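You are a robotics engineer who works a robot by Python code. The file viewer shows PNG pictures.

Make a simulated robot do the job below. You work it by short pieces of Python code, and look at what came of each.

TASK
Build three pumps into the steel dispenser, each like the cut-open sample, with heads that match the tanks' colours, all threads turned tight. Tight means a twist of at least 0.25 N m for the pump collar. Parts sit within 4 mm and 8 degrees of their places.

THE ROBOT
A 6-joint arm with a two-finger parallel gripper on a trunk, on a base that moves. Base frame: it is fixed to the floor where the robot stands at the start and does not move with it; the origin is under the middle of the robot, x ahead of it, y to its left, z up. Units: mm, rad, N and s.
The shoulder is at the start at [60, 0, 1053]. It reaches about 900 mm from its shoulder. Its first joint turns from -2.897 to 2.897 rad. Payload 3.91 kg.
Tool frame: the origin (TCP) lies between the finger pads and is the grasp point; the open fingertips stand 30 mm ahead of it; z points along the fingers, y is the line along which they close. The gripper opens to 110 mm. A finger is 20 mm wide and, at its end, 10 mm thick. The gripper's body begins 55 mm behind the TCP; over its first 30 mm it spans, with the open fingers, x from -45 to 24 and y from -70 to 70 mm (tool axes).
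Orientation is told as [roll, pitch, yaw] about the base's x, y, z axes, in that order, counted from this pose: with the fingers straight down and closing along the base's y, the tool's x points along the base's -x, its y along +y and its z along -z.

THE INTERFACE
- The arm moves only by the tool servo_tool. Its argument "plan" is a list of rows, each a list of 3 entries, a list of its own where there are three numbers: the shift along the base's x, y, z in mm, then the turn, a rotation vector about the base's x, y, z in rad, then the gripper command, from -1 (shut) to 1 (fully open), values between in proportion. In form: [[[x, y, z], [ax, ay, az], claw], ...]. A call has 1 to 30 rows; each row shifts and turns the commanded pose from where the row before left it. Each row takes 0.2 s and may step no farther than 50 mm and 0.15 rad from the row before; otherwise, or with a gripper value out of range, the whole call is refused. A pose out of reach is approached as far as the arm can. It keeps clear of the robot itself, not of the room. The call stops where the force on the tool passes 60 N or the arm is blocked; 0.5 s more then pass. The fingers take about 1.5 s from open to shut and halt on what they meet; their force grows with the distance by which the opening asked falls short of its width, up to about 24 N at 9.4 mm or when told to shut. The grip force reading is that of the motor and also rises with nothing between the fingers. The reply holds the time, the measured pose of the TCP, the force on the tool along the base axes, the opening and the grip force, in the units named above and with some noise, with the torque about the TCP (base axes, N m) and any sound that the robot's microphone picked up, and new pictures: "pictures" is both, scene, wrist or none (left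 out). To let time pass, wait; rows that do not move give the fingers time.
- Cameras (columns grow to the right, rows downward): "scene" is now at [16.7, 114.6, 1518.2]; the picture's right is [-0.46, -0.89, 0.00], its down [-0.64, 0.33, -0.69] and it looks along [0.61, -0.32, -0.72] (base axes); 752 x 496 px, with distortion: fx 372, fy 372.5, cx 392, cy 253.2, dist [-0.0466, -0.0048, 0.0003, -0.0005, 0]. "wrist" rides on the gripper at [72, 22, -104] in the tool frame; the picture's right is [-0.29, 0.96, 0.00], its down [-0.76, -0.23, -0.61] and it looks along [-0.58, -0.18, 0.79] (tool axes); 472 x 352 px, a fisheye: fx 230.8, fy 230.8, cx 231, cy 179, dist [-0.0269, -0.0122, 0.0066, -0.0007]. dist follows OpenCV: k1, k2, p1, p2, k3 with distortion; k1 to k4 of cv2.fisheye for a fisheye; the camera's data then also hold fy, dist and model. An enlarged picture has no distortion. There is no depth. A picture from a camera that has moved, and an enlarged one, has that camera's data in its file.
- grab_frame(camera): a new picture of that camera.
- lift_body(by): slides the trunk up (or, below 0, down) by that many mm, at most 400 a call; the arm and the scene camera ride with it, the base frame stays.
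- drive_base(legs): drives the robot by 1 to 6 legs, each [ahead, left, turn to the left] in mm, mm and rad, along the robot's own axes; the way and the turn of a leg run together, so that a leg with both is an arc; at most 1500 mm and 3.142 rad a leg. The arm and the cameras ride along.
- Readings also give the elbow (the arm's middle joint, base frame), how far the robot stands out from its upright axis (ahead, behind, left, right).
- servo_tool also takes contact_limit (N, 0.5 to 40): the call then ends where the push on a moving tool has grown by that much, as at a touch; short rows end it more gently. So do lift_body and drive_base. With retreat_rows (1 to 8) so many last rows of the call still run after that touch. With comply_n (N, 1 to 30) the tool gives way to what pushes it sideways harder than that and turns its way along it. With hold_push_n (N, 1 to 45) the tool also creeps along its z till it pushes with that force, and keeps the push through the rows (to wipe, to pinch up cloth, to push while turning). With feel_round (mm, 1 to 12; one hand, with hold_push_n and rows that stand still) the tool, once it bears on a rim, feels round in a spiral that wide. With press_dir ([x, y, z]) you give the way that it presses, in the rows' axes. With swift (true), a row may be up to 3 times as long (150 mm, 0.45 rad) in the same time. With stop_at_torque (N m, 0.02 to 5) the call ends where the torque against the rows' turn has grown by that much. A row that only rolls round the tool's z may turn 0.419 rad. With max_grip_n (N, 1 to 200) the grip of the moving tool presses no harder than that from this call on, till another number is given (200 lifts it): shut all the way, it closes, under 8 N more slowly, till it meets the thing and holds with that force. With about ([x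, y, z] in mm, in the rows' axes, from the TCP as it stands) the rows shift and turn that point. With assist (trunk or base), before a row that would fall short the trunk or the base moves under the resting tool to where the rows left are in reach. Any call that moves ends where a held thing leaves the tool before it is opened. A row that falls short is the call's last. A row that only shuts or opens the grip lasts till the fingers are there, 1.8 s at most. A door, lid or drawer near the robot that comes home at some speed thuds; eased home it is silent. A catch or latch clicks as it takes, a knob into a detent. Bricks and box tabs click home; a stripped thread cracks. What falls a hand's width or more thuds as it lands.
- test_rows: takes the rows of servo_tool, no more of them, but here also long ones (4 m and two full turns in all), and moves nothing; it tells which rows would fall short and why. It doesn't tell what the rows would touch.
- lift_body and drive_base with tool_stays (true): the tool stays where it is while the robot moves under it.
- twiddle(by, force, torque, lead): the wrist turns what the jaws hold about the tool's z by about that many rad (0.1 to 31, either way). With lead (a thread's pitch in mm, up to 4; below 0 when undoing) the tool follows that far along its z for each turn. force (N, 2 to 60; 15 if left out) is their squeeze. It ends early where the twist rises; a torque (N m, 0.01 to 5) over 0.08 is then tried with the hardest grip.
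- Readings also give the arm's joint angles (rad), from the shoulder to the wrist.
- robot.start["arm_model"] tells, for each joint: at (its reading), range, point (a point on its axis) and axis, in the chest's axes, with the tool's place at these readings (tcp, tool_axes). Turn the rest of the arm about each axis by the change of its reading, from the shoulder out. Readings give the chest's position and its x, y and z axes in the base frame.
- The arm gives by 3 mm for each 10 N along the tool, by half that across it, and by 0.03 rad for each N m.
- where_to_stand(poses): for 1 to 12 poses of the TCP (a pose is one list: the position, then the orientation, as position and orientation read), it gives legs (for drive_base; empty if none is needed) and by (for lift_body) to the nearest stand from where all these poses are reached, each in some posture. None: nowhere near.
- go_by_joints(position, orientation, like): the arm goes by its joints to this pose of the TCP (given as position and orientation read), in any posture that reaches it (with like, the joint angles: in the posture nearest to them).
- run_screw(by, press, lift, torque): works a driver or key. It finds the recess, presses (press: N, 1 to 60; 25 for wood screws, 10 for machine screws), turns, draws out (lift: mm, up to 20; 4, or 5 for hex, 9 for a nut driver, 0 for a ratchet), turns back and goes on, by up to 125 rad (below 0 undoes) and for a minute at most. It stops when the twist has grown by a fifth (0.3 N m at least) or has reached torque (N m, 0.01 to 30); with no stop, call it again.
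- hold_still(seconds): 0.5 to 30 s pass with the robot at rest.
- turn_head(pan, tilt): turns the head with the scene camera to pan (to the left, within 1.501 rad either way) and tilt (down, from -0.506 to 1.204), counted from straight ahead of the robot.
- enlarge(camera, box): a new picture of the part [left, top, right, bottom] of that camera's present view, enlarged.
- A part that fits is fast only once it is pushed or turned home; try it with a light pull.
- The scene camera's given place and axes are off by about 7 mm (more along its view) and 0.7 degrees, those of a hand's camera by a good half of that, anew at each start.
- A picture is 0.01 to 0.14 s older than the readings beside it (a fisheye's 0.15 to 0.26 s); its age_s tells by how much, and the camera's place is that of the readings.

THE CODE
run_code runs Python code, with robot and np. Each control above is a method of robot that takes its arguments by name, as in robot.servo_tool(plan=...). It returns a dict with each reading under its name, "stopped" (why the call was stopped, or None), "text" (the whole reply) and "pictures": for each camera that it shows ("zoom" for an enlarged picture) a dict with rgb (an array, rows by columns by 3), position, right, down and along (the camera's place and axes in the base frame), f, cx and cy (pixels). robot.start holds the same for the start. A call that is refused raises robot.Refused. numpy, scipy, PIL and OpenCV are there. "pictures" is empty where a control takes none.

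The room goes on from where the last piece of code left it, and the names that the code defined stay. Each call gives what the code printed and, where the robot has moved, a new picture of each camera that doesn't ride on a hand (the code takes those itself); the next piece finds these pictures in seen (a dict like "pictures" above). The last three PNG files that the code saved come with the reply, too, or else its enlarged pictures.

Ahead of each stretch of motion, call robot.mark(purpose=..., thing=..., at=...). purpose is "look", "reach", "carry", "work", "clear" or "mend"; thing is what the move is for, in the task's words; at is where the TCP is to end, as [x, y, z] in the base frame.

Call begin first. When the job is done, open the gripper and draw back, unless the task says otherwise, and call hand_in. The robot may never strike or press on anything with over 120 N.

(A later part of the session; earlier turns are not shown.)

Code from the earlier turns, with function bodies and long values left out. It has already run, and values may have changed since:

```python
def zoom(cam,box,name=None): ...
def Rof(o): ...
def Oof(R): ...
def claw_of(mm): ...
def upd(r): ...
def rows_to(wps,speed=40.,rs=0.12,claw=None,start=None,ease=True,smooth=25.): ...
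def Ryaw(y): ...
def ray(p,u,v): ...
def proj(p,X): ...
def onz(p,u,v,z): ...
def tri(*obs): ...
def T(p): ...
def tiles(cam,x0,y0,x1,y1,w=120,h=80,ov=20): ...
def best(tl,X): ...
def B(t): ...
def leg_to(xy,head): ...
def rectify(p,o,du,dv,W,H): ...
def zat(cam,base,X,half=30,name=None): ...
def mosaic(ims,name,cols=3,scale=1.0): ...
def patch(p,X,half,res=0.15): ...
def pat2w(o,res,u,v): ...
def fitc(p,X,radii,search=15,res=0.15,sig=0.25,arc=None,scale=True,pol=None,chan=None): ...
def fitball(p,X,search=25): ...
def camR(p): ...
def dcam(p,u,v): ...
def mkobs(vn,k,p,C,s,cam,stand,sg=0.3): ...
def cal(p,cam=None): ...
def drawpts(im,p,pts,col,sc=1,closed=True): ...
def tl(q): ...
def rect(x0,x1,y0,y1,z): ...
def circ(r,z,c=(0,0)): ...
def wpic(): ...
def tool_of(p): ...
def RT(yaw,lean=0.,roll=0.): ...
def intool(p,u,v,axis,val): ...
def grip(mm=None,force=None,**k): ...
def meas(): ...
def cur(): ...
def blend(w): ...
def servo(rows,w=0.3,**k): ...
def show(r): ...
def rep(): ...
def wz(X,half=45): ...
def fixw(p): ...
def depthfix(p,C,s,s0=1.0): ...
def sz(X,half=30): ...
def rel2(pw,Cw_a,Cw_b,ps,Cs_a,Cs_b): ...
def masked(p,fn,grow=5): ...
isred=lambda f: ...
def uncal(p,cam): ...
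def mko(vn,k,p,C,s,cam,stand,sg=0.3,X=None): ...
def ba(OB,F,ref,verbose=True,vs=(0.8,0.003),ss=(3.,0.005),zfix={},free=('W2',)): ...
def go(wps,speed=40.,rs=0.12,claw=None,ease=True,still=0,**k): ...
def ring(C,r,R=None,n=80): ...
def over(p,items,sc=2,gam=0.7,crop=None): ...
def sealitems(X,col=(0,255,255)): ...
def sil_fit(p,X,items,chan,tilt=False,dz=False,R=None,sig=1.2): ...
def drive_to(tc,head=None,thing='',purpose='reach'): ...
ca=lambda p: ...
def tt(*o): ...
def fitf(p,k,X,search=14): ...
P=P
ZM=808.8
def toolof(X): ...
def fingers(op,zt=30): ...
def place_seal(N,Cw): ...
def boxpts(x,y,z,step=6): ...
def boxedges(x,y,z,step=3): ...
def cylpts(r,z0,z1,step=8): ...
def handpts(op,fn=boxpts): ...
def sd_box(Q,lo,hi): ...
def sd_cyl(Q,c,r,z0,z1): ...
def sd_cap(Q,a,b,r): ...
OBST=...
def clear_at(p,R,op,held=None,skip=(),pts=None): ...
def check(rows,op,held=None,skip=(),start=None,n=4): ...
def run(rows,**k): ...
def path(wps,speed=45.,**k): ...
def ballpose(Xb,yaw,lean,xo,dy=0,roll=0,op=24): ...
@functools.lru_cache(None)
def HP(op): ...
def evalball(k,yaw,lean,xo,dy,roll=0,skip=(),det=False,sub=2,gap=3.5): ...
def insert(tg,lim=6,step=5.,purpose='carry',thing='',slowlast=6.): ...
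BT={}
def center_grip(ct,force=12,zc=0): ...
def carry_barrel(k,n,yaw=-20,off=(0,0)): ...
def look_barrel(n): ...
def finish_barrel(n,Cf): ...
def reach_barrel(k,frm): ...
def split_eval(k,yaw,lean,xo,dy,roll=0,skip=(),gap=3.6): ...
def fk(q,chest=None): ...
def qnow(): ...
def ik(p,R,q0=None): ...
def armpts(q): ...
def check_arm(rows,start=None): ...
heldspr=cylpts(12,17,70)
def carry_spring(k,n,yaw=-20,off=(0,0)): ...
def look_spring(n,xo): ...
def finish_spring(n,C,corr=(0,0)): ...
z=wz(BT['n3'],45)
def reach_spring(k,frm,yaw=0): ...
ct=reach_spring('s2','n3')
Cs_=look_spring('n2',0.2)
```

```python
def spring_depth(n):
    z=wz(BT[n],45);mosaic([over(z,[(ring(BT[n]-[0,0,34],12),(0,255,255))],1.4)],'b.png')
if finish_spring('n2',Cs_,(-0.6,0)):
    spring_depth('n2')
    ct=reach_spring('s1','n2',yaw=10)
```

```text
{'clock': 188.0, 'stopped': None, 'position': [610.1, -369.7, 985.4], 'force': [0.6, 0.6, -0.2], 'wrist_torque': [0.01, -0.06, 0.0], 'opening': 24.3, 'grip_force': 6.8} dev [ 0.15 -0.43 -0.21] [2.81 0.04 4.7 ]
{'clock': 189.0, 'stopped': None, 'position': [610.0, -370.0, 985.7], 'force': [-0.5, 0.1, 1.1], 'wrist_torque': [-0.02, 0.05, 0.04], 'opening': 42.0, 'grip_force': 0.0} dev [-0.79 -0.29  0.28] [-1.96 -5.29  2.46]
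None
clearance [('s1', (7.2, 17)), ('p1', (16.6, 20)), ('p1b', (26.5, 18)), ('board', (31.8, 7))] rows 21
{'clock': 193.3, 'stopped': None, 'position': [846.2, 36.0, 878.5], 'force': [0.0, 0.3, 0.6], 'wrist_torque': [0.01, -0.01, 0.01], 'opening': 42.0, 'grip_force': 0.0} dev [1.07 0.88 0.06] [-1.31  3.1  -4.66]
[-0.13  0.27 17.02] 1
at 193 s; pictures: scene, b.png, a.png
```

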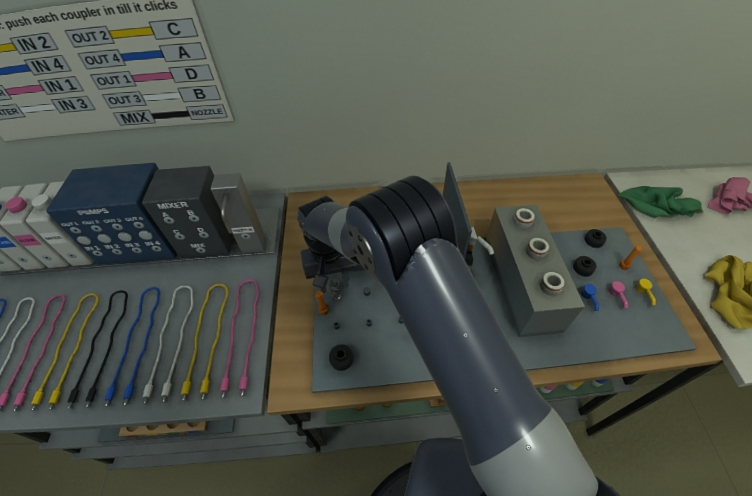

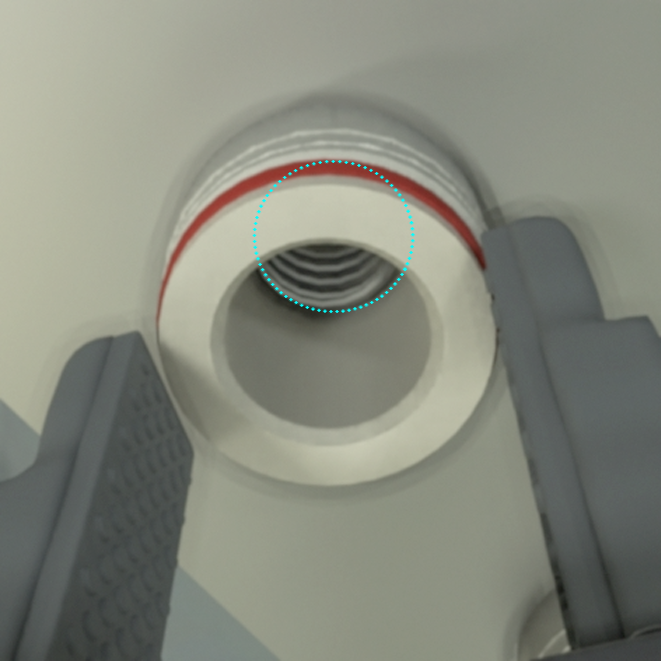

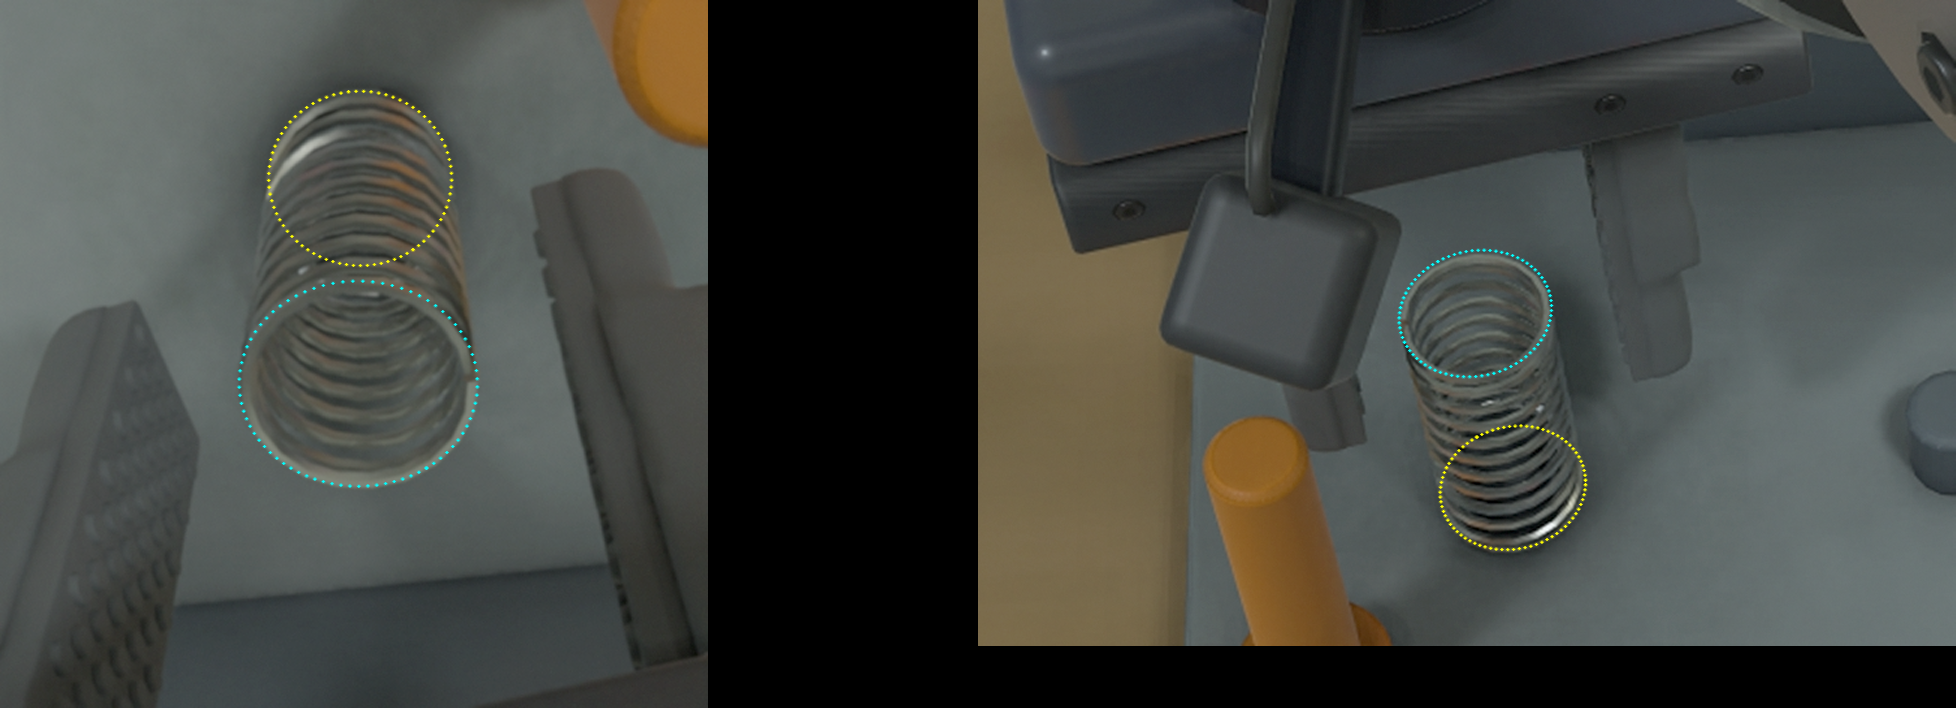

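```python
r=center_grip(ct,8)
OBST.pop('s1',None)
n='n1';p0,R0_=cur();Bt=BT[n];Rg=RT(-25);tg=np.r_[Bt[:2]+B([-0.6,-0.3,0])[:2],Bt[2]+70+9]
rows=path([(p0+[0,0,90],R0_,40),(B([580,285,1005]),None,80),(B([578,100,1050]),None,60),(tg+[0,0,15],Rg,20),(tg,None)],still=2)
if check(rows,24,heldspr,skip=('mat',n))>4:
    robot.mark(purpose='carry',thing='spring',at=(Bt+[0,0,32]).tolist())
    r=run(rows);rep()
    Cs_=look_spring('n1',0.0)
```

```text
{'clock': 195.4, 'stopped': None, 'position': [844.7, 34.1, 878.1], 'force': [0.4, -0.4, 0.4], 'wrist_torque': [0.0, 0.0, 0.0], 'opening': 23.7, 'grip_force': 6.7} dev [-0.93  0.48 -0.65] [ 0.63 -0.53 -2.66]
clearance [('p1', (18.3, 0)), ('p1b', (26.8, 0)), ('board', (30.6, 10)), ('disp', (35.8, 19))] rows 20
{'clock': 199.9, 'stopped': None, 'position': [529.7, -321.4, 1030.7], 'force': [-0.2, -0.1, -1.0], 'wrist_torque': [0.0, -0.01, 0.02], 'opening': 23.7, 'grip_force': 7.2} dev [ 0.92 -0.55 -1.15] [-3.35  0.61 -3.23]
tcp [ 529.24 -320.3  1031.45] T [ 618.43  -15.3  1031.45] ori deg [ -0.04  -0.04 -25.06] [0.028, 0.649, 0.0, 1.477, -0.002, 1.012, 0.01]
barrel by wrist [-1.59  0.71  0.  ]  spring-barrel [-0.27 -0.32 61.85]
at 200 s; pictures: scene, a.png
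```

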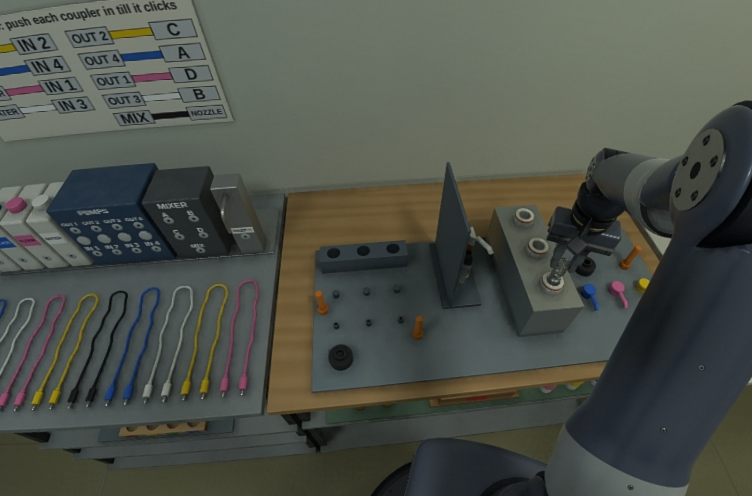

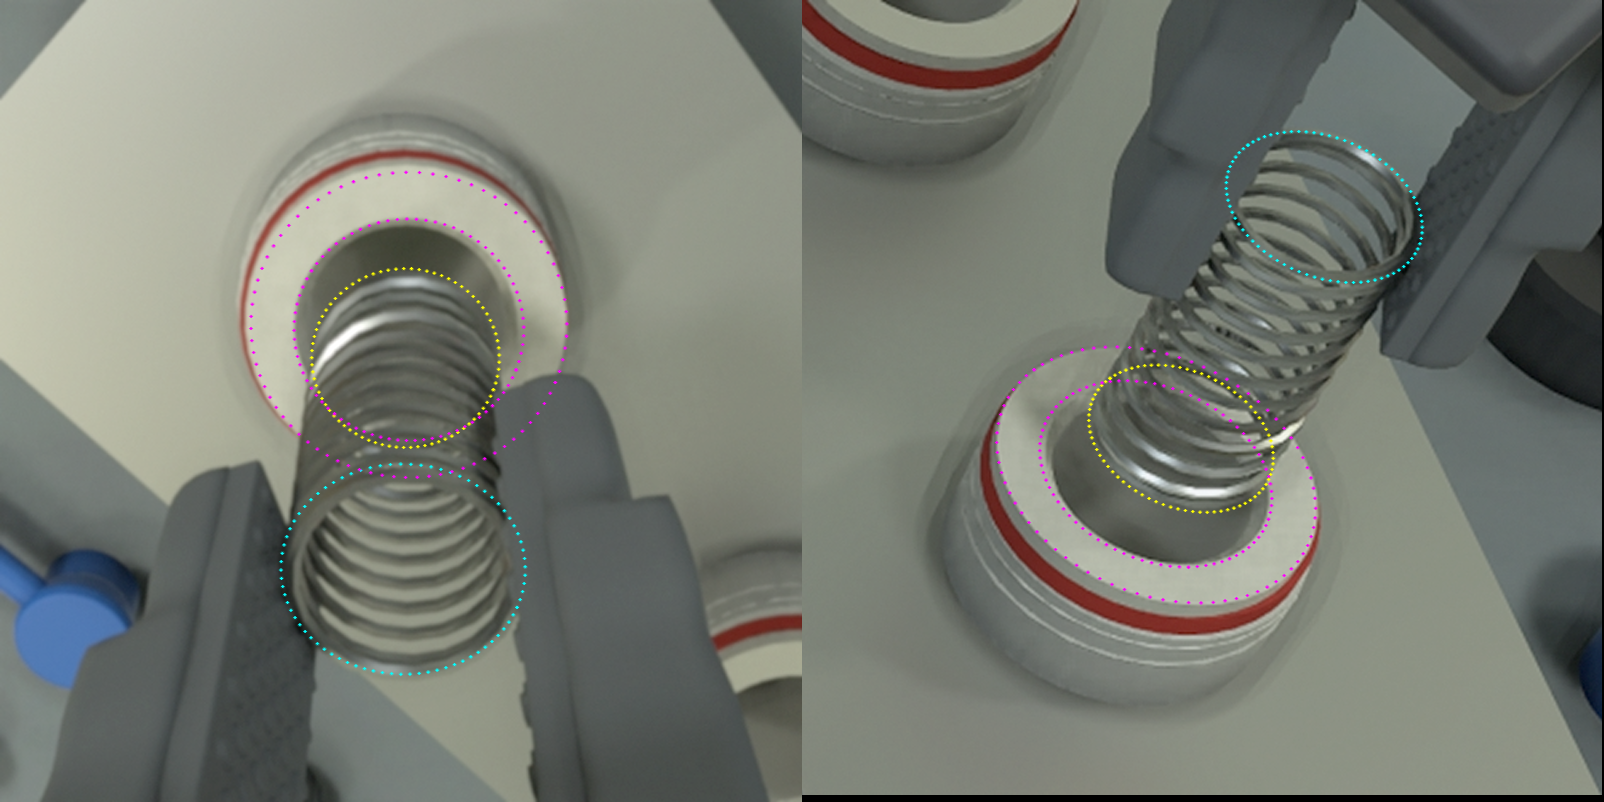

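```python
def reach_plunger(k,frm,via,yaw=0,off=(1.5,-0.5)):
    p0,R0_=cur();tg=P[k]+[0,0,4]+B([off[0],off[1],0])
    rows=path([(p0+[0,0,35],R0_)]+via+[(tg+[0,0,60],RT(yaw)),(tg,None)],claw=claw_of(36),still=2)
    if check(rows,36,skip=(frm,))<4: return
    robot.mark(purpose='reach',thing='plunger',at=tg.tolist())
    r=run(rows)
    return see_plunger(P[k]+B([off[0],off[1],0]))
def see_plunger(X):
    z=wz(X-[0,0,25],45);zs=sz(X-[0,0,35],26)
    C,s,ov=fitc(z,X,[7.0],4,pol=[-1],chan=[1,0.3,-1],scale=False);print(toolof(C),s)
    its=[(ring(C,7,n=40),(0,255,255)),(ring(np.r_[C[:2],ZM],12.8),(255,255,0)),(ring(np.r_[C[:2],ZM+17],12.8),(0,255,0))]
    mosaic([over(z,its,1.7),over(zs,its,1.6)[:,200:1000]],'a.png');return toolof(C)
if finish_spring('n1',Cs_,(-1.4,0.5)):
    spring_depth('n1')
    ct=reach_plunger('p1','n1',[(B([575,90,1010]),None,60),(B([580,280,985]),None,80)],yaw=15)
```

```text
{'clock': 202.8, 'stopped': None, 'position': [529.6, -319.5, 986.1], 'force': [0.0, -0.3, -0.1], 'wrist_torque': [-0.04, 0.02, 0.01], 'opening': 23.7, 'grip_force': 6.5} dev [ 0.3  -0.34  1.37] [-3.   -0.82 -2.92]
{'clock': 203.5, 'stopped': None, 'position': [527.4, -319.7, 985.8], 'force': [-0.7, 0.1, -0.3], 'wrist_torque': [-0.03, -0.02, -0.01], 'opening': 41.5, 'grip_force': 0.1} dev [-1.16 -0.06  0.5 ] [-1.03  1.74 -1.94]
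None
clearance [('p1', (8.7, 18)), ('board', (31.0, 5)), ('disp', (35.7, 0)), ('p1b', (35.9, 16))] rows 19
{'clock': 207.5, 'stopped': None, 'position': [825.6, 81.7, 891.7], 'force': [0.0, -0.2, 0.4], 'wrist_torque': [0.02, 0.04, 0.0], 'opening': 35.6, 'grip_force': 0.0} dev [-0.16  0.27  0.11] [-1.75  2.45  2.7 ]
[-0.61  0.01  4.03] 1
at 207 s; pictures: scene, b.png, a.png
```

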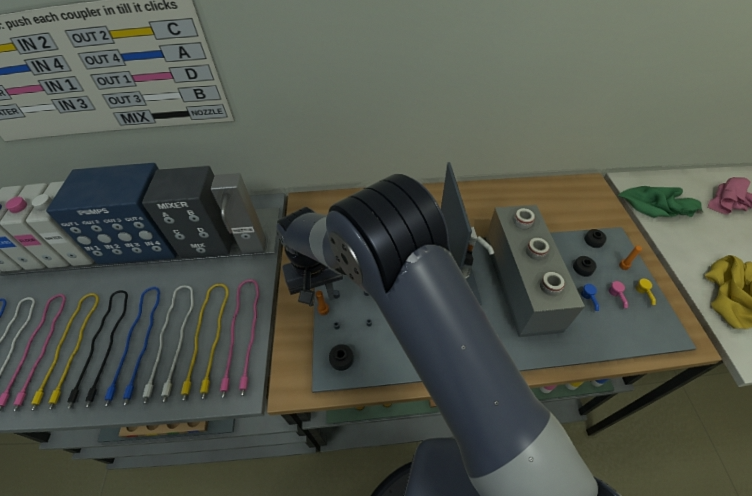

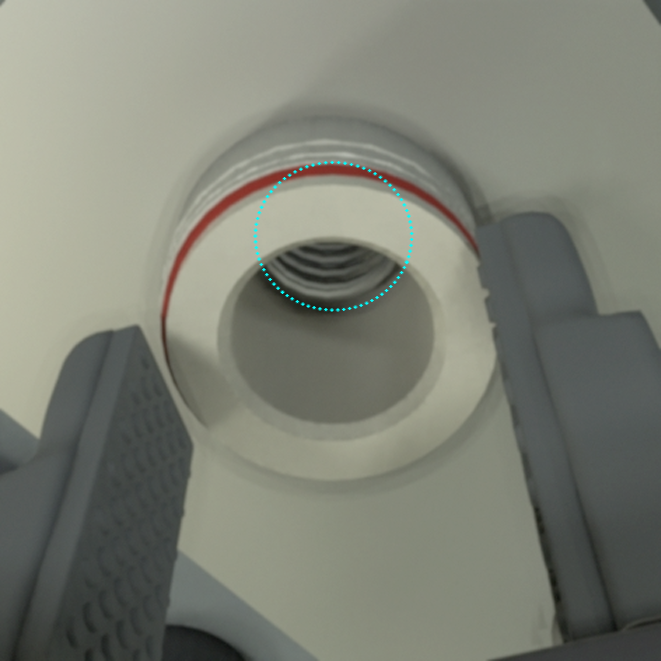

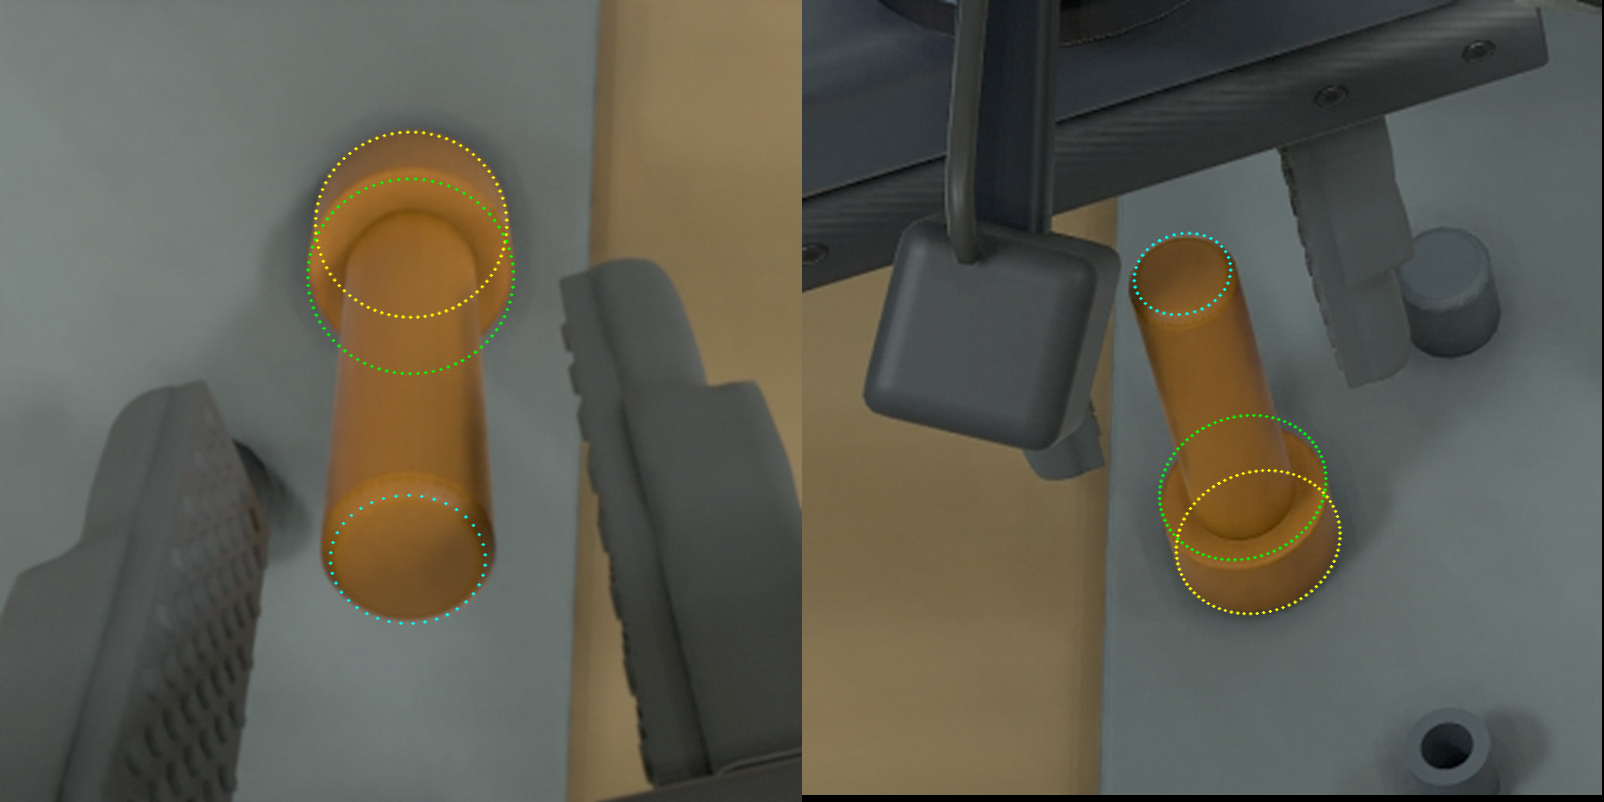

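```python
heldpl=np.vstack([cylpts(8,4,70),cylpts(13,69,83)])
def look_plunger(n,xo):
    pt,Rt=cur();Bt=BT[n]
    z=wz(pt+Rt@[0,0,65],42);zs=sz(pt+Rt@[0,0,70],26)
    C=pt+Rt@[xo,0,83]
    Cw,_,Qw=sil_fit(z,C,[(12.8,0,-1,-1)],[1,0,-1]);Cs,_,Qs=sil_fit(zs,C,[(12.8,0,-1,-1)],[1,0,-1])
    iso=lambda f:(f[...,0]>1.6*f[...,2]+5)
    Bw,_,Qbw=sil_fit(masked(z,iso),Bt,[(13.5,-2.3,-1,1),(21.3,-3.2,-1,-1)],[0,1,0.5]);Bs,_,Qbs=sil_fit(zs,Bt,[(13.5,-2.3,-1,1),(21.3,-3.2,-1,-1)],[0,1,0.5])
    print('piston wrist',T(Cw)-T(C),'scene',T(Cs)-T(C),'| barrel wrist',T(Bw)-T(Bt),'scene',T(Bs)-T(Bt))
    print('barrel-piston wrist',T(Bw)-T(Cw),'scene',T(Bs)-T(Cs))
    mosaic([over(z,[(Qw,(0,255,255)),(Qbw,(255,0,255))],1.7),over(zs,[(Qs,(0,255,255)),(Qbs,(255,0,255))],1.6)[:,200:1000]],'a.png')
    return (Bw-Cw),(Bs-Cs)
r=center_grip(ct,12)
OBST.pop('p1',None);OBST.pop('p1b',None)
n='n2';p0,R0_=cur();Bt=BT[n];Rg=RT(-20);tg=np.r_[Bt[:2]+B([-0.8,0,0])[:2]-(Rg@[-0.5,0,0])[:2],Bt[2]+83+8]
rows=path([(p0+[0,0,70],R0_,40),(B([580,290,1020]),None,80),(B([578,85,1062]),None,70),(tg+[0,0,15],Rg,20),(tg,None)],still=2)
if check(rows,16,heldpl,skip=('mat',n))>4:
    robot.mark(purpose='carry',thing='plunger',at=(Bt+[0,0,49]).tolist())
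    r=run(rows);rep()
    dw,ds=look_plunger(n,-0.5)
```

```text
{'clock': 208.8, 'stopped': None, 'position': [825.3, 81.4, 891.9], 'force': [1.3, -0.5, -0.6], 'wrist_torque': [0.01, -0.02, 0.0], 'opening': 15.7, 'grip_force': 10.1} dev [-0.46 -0.32  0.32] [2.57 1.16 1.94]
clearance [('n1', (31.3, 14)), ('disp', (34.8, 20)), ('board', (35.2, 9)), ('t0', (35.3, 0))] rows 21
{'clock': 213.3, 'stopped': None, 'position': [610.7, -368.7, 1043.0], 'force': [-0.1, 0.3, -0.5], 'wrist_torque': [0.01, 0.0, 0.0], 'opening': 15.7, 'grip_force': 10.3} dev [ 0.74 -0.24 -0.31] [ 2.33 -1.38  0.57]
tcp [ 610.32 -368.09 1043.7 ] T [ 712.53  -16.53 1043.7 ] ori deg [  0.04   0.02 -19.99] [-0.04, 0.838, 0.0, 1.1, 0.002, 1.204, -0.016]
piston wrist [ 0.36 -0.36  0.  ] scene [0.35 0.13 0.  ] | barrel wrist [ 0.35 -0.92  0.  ] scene [ 0.16 -0.33  0.  ]
barrel-piston wrist [ 0.56 -0.67 -7.91] scene [ 0.38 -0.57 -7.91]
at 213 s; pictures: scene, a.png
```

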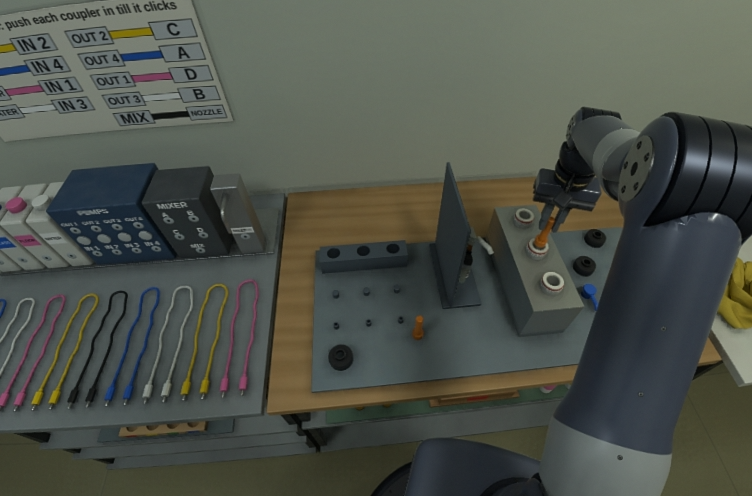

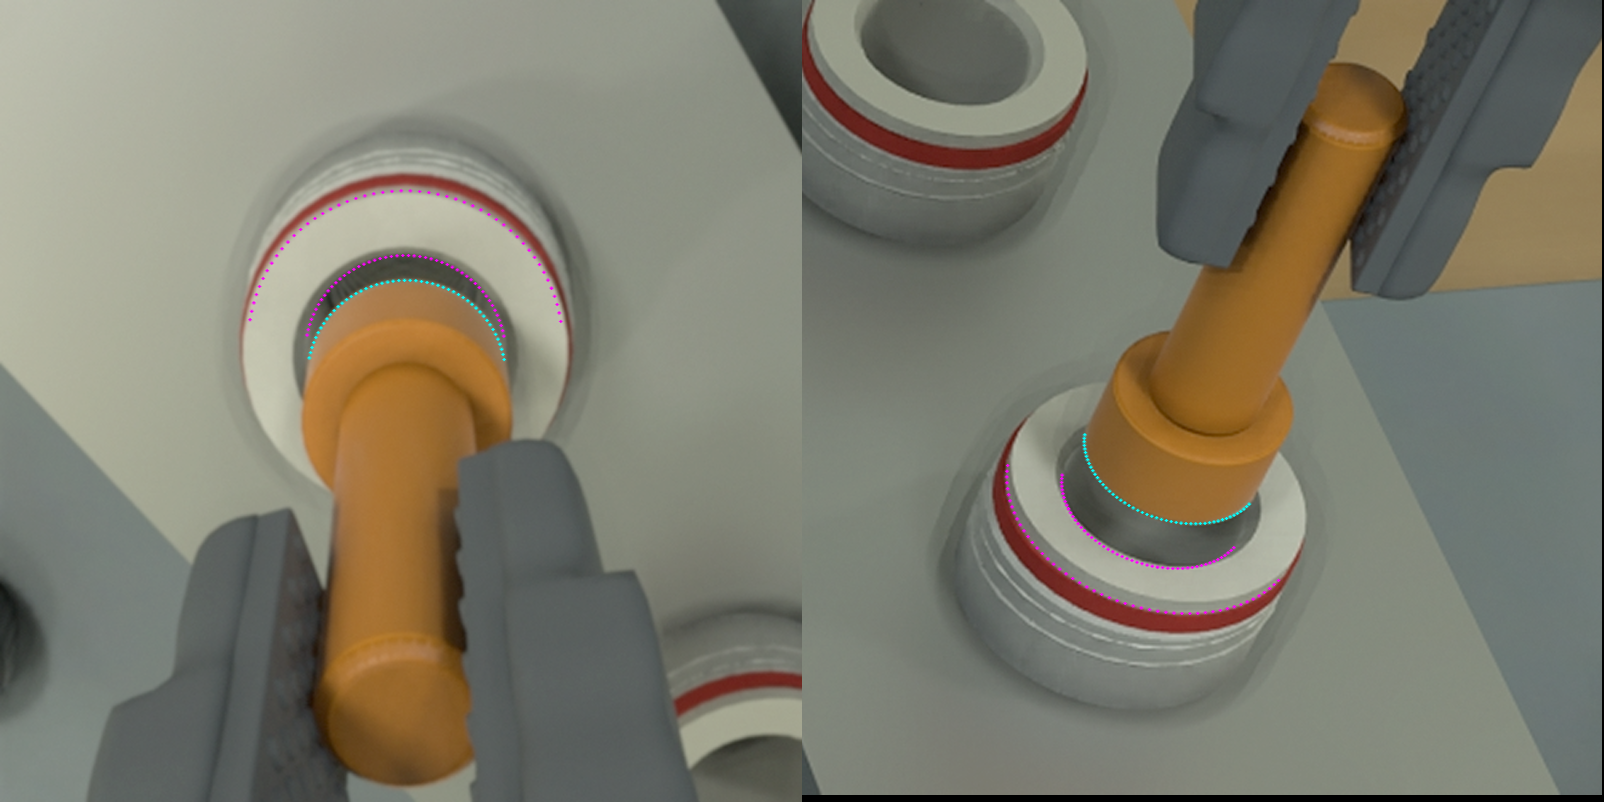

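```python
ST={}
def finish_plunger(n,d,top=4.0):
    pt,Rt=cur();Bt=BT[n]
    r=insert(np.r_[(pt+d)[:2],Bt[2]+45+top-0.7],lim=3.5,thing='plunger')
    if r['position'][2]>Bt[2]+45+top+4: print('not down');return False
    robot.mark(purpose='clear',thing='plunger',at=r['position'])
    r=run([[[0,0,0],[0,0,0],claw_of(36)],[[0,0,0],[0,0,0],claw_of(36)]]);print(r.get('heard'))
    X=Bt+[0,0,45]
    z=wz(X-[0,0,20],48);zs=sz(X-[0,0,20],24)
    C,s,ov=fitc(z,X,[7.0],4,pol=[-1],chan=[1,0.3,-1],scale=False);C2_,s,ov=fitc(zs,X,[7.0],4,pol=[-1],chan=[1,0.3,-1],scale=False)
    print('stem top',T(C)-T(X),T(C2_)-T(X));ST[n]=C
    its=[(ring(X,7,n=40),(0,255,255)),(ring(Bt,21.6),(255,0,255))]
    mosaic([over(z,its,1.5),over(zs,its,1.4)[:,200:900]],'b.png')
    OBST['stem'+n]=(sd_cyl,(T(Bt)[:2],9,950,Bt[2]+46));return True
ok=finish_plunger('n2',0.6*(dw+ds)/2)
```

```text
{'clock': 216.2, 'stopped': "stopped in row 11: the force on the tool changed by as much as was asked; the commanded pose now lies on the row's line, as far along as the tool got", 'position': [611.4, -368.7, 1002.5], 'force': [0.7, 0.0, -1.2], 'wrist_torque': [0.0, 0.01, 0.0], 'opening': 15.7, 'grip_force': 9.6} dev [-0.09  0.57  1.28] [ 2.19 -0.12  0.87]
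{'clock': 217.2, 'stopped': None, 'position': [611.7, -368.7, 1002.6], 'force': [-0.2, 0.1, -1.2], 'wrist_torque': [-0.03, -0.03, -0.01], 'opening': 36.3, 'grip_force': 0.1} dev [ 0.3  -0.02  0.11] [1.06 1.19 0.05]
None
stem top [ 0.1  -0.36  0.  ] [ 0.62 -0.14  0.  ]
at 217 s; pictures: scene, b.png
```

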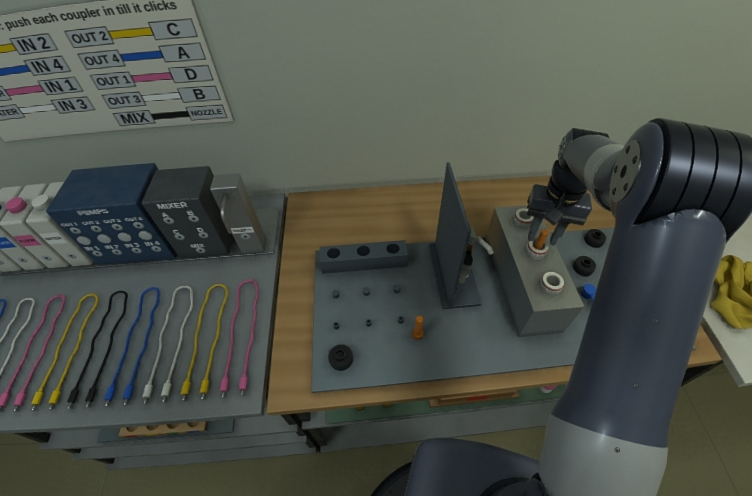

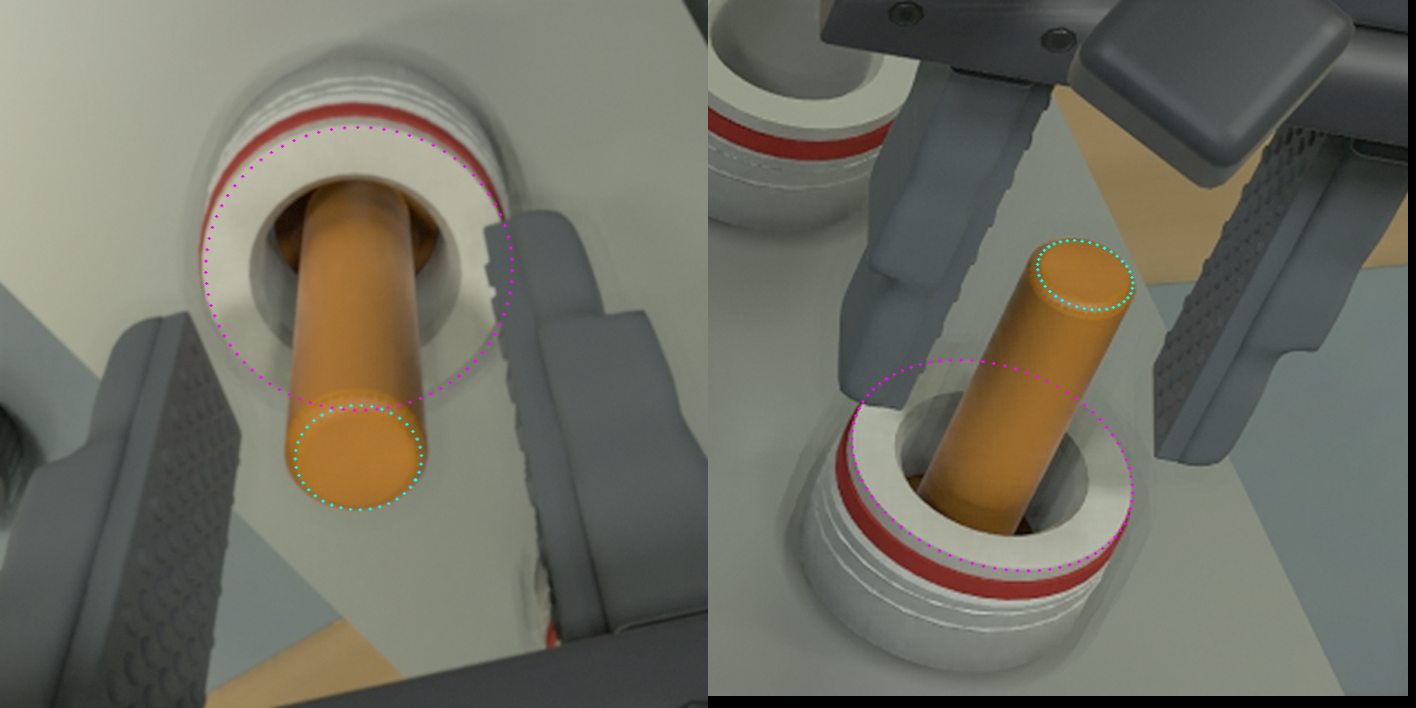

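```python
def reach_plunger(k,frm,via,yaw=0,off=(1.5,-0.5)):
    p0,R0_=cur();tg=P[k]+[0,0,4]+B([off[0],off[1],0])
    rows=path([(p0+[0,0,50],R0_,15)]+via+[(tg+[0,0,60],RT(yaw),25),(tg,None)],claw=claw_of(36),still=2)
    if check(rows,36,skip=(frm,))<4: return
    robot.mark(purpose='reach',thing='plunger',at=tg.tolist())
    r=run(rows)
    return see_plunger(P[k]+B([off[0],off[1],0]))
ct=reach_plunger('p2','n2',[(B([575,85,1040]),None,70),(B([570,200,990]),None,50)],yaw=0)
if ct is not None and np.abs(ct[:2]).max()<3.5:
    r=center_grip(ct,12);xo=0 if (abs(ct[1])>1 or abs(ct[0])>3) else ct[0]
    OBST.pop('p2',None);OBST.pop('p2b',None)
    n='n1';p0,R0_=cur();Bt=BT[n];Rg=RT(-25);tg=np.r_[Bt[:2]+B([-0.8,0,0])[:2]-(Rg@[xo,0,0])[:2],Bt[2]+83+8]
    rows=path([(p0+[0,0,50],R0_,30),(B([570,200,1010]),None,60),(B([575,80,1062]),None,50),(tg+[0,0,15],Rg,20),(tg,None)],still=2)
    if check(rows,16,heldpl,skip=('mat',n))>4:
        robot.mark(purpose='carry',thing='plunger',at=(Bt+[0,0,49]).tolist())
        r=run(rows);rep()
        dw,ds=look_plunger(n,xo)
```

```text
clearance [('stemn2', (9.0, 1)), ('p2', (9.1, 15)), ('p2b', (36.0, 15)), ('board', (36.9, 8))] rows 16
{'clock': 220.5, 'stopped': None, 'position': [647.2, -65.1, 893.2], 'force': [0.0, 0.1, 0.2], 'wrist_torque': [0.02, 0.01, 0.02], 'opening': 36.3, 'grip_force': 0.1} dev [ 0.88 -1.32  0.47] [-1.91  0.14 -1.95]
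[0.73 0.49 4.14] 1
{'clock': 221.9, 'stopped': None, 'position': [647.1, -65.3, 893.2], 'force': [0.0, 0.3, -0.2], 'wrist_torque': [-0.02, 0.01, 0.0], 'opening': 15.2, 'grip_force': 11.5} dev [ 0.17 -0.62  1.26] [-6.14 -0.32 -2.84]
clearance [('t2', (31.4, 0)), ('disp', (34.8, 14)), ('board', (35.8, 5)), ('n2', (58.6, 12))] rows 15
{'clock': 225.0, 'stopped': None, 'position': [531.3, -319.3, 1042.8], 'force': [1.1, 0.2, -0.1], 'wrist_torque': [-0.01, -0.01, 0.02], 'opening': 15.2, 'grip_force': 11.3} dev [ 1.65  1.01 -0.32] [-2.89 -1.62  3.33]
tcp [ 529.85 -320.07 1043.7 ] T [ 618.84  -14.79 1043.7 ] ori deg [ -0.01  -0.06 -24.94] [0.026, 0.628, 0.0, 1.466, 0.0, 1.042, 0.005]
piston wrist [-1.35 -0.07  0.  ] scene [ 0.43 -0.2   0.  ] | barrel wrist [-0.65  0.13  0.  ] scene [ 0.03 -0.27  0.  ]
barrel-piston wrist [ 1.15 -0.27 -7.9 ] scene [ 0.05 -0.54 -7.9 ]
at 225 s; pictures: scene, a.png
```

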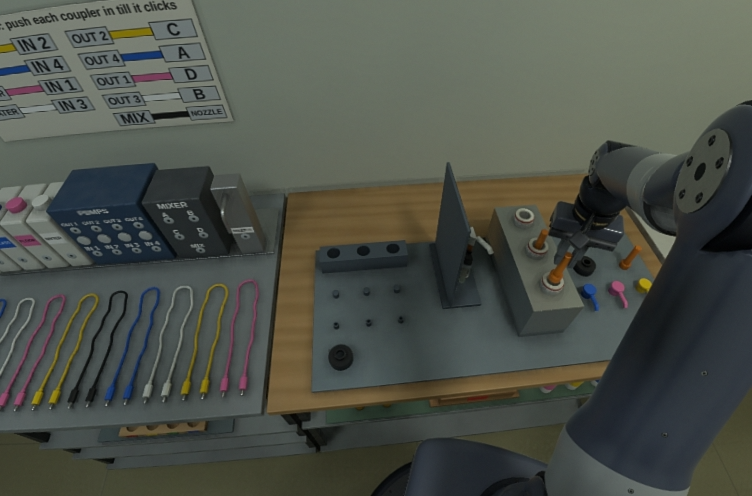

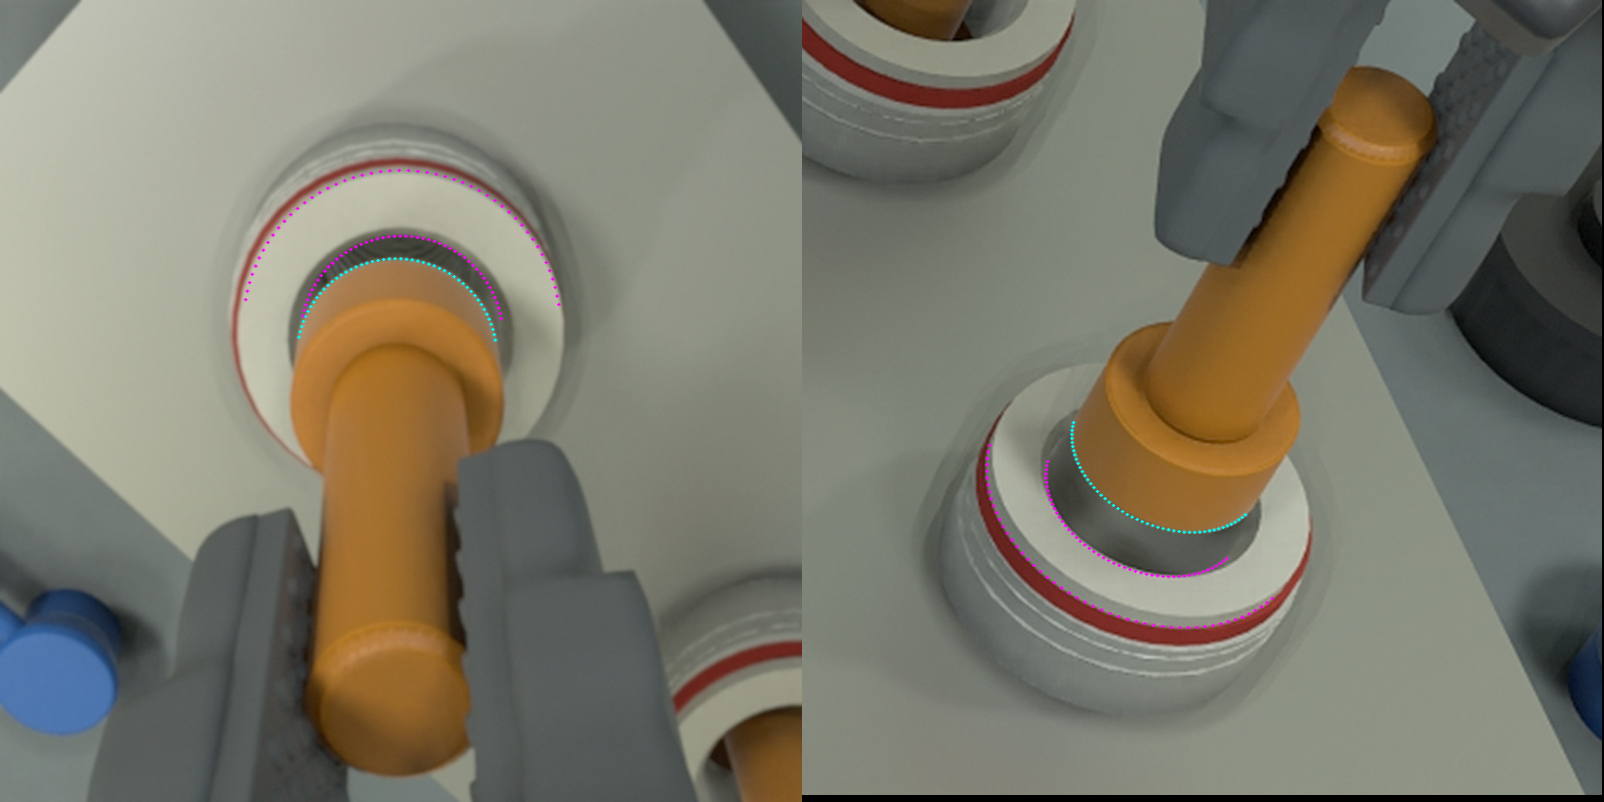

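```python
def see_collar(X):
    z=wz(X,58);zs=sz(X-[0,0,10],24)
    C,s,ov=fitc(z,X,[8.85,11.8],4,pol=[1,-1],scale=False);print('collar',toolof(C),s)
    its=[(ring(C,8.85,n=40),(0,255,255)),(ring(C,11.8,n=40),(0,255,255)),(ring(C-[0,0,5.5],25),(255,255,0)),(ring(C-[0,0,27.3],25),(0,255,0))]
    mosaic([over(z,its,1.7,0.5),over(zs,its,1.6,0.5)[:,200:1000]],'a.png');return toolof(C)
if finish_plunger('n1',0.7*(dw+ds)/2):
    p0,R0_=cur();X=P['c1']+B([1.0,0,0]);tg=X+[0,0,6.7]
    rows=path([(p0+[0,0,50],R0_,15),(B([565,110,1030]),None,70),(B([555,330,950]),None,60),(tg+[0,0,55],RT(10),25),(tg,None)],claw=lambda f:claw_of(36 if f<0.1 else 70),still=2)
    check(rows[:3],36,skip=('n1',))
    if check(rows[3:],70,start=(p0+np.sum([r_[0] for r_ in rows[:3]],0),R0_),skip=('mat',))>4:
        robot.mark(purpose='reach',thing='pump collar',at=tg.tolist())
        r=run(rows);ct=see_collar(X)
```

```text
{'clock': 227.5, 'stopped': None, 'position': [530.5, -321.9, 1001.6], 'force': [-1.1, 0.3, 2.0], 'wrist_torque': [-0.03, 0.02, 0.03], 'opening': 15.2, 'grip_force': 11.5} dev [-0.12 -1.58  0.31] [-2.58 -1.88  1.38]
{'clock': 228.5, 'stopped': None, 'position': [529.4, -321.5, 999.6], 'force': [-0.7, 0.1, 0.1], 'wrist_torque': [-0.02, -0.01, 0.02], 'opening': 36.2, 'grip_force': 0.0} dev [-0.71 -0.16 -1.09] [-1.65 -0.53  1.57]
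None
stem top [ 0.01 -1.22  0.  ] [-0.22 -0.97  0.  ]
clearance [('stemn1', (8.7, 0)), ('disp', (51.1, 0)), ('n2', (57.7, 0)), ('stemn2', (66.6, 0))] rows 3
clearance [('c1', (8.9, 15)), ('stemn1', (24.5, 0)), ('spout2', (42.4, 1)), ('board', (44.5, 3))] rows 16
{'clock': 232.4, 'stopped': None, 'position': [698.0, 107.9, 841.8], 'force': [0.1, 0.4, 0.0], 'wrist_torque': [-0.02, 0.03, -0.01], 'opening': 70.2, 'grip_force': 0.1} dev [-0.08 -0.05 -0.  ] [ 1.3   2.22 -1.67]
collar [-2.08  0.92  6.7 ] 1
at 232 s; pictures: scene, b.png, a.png
```

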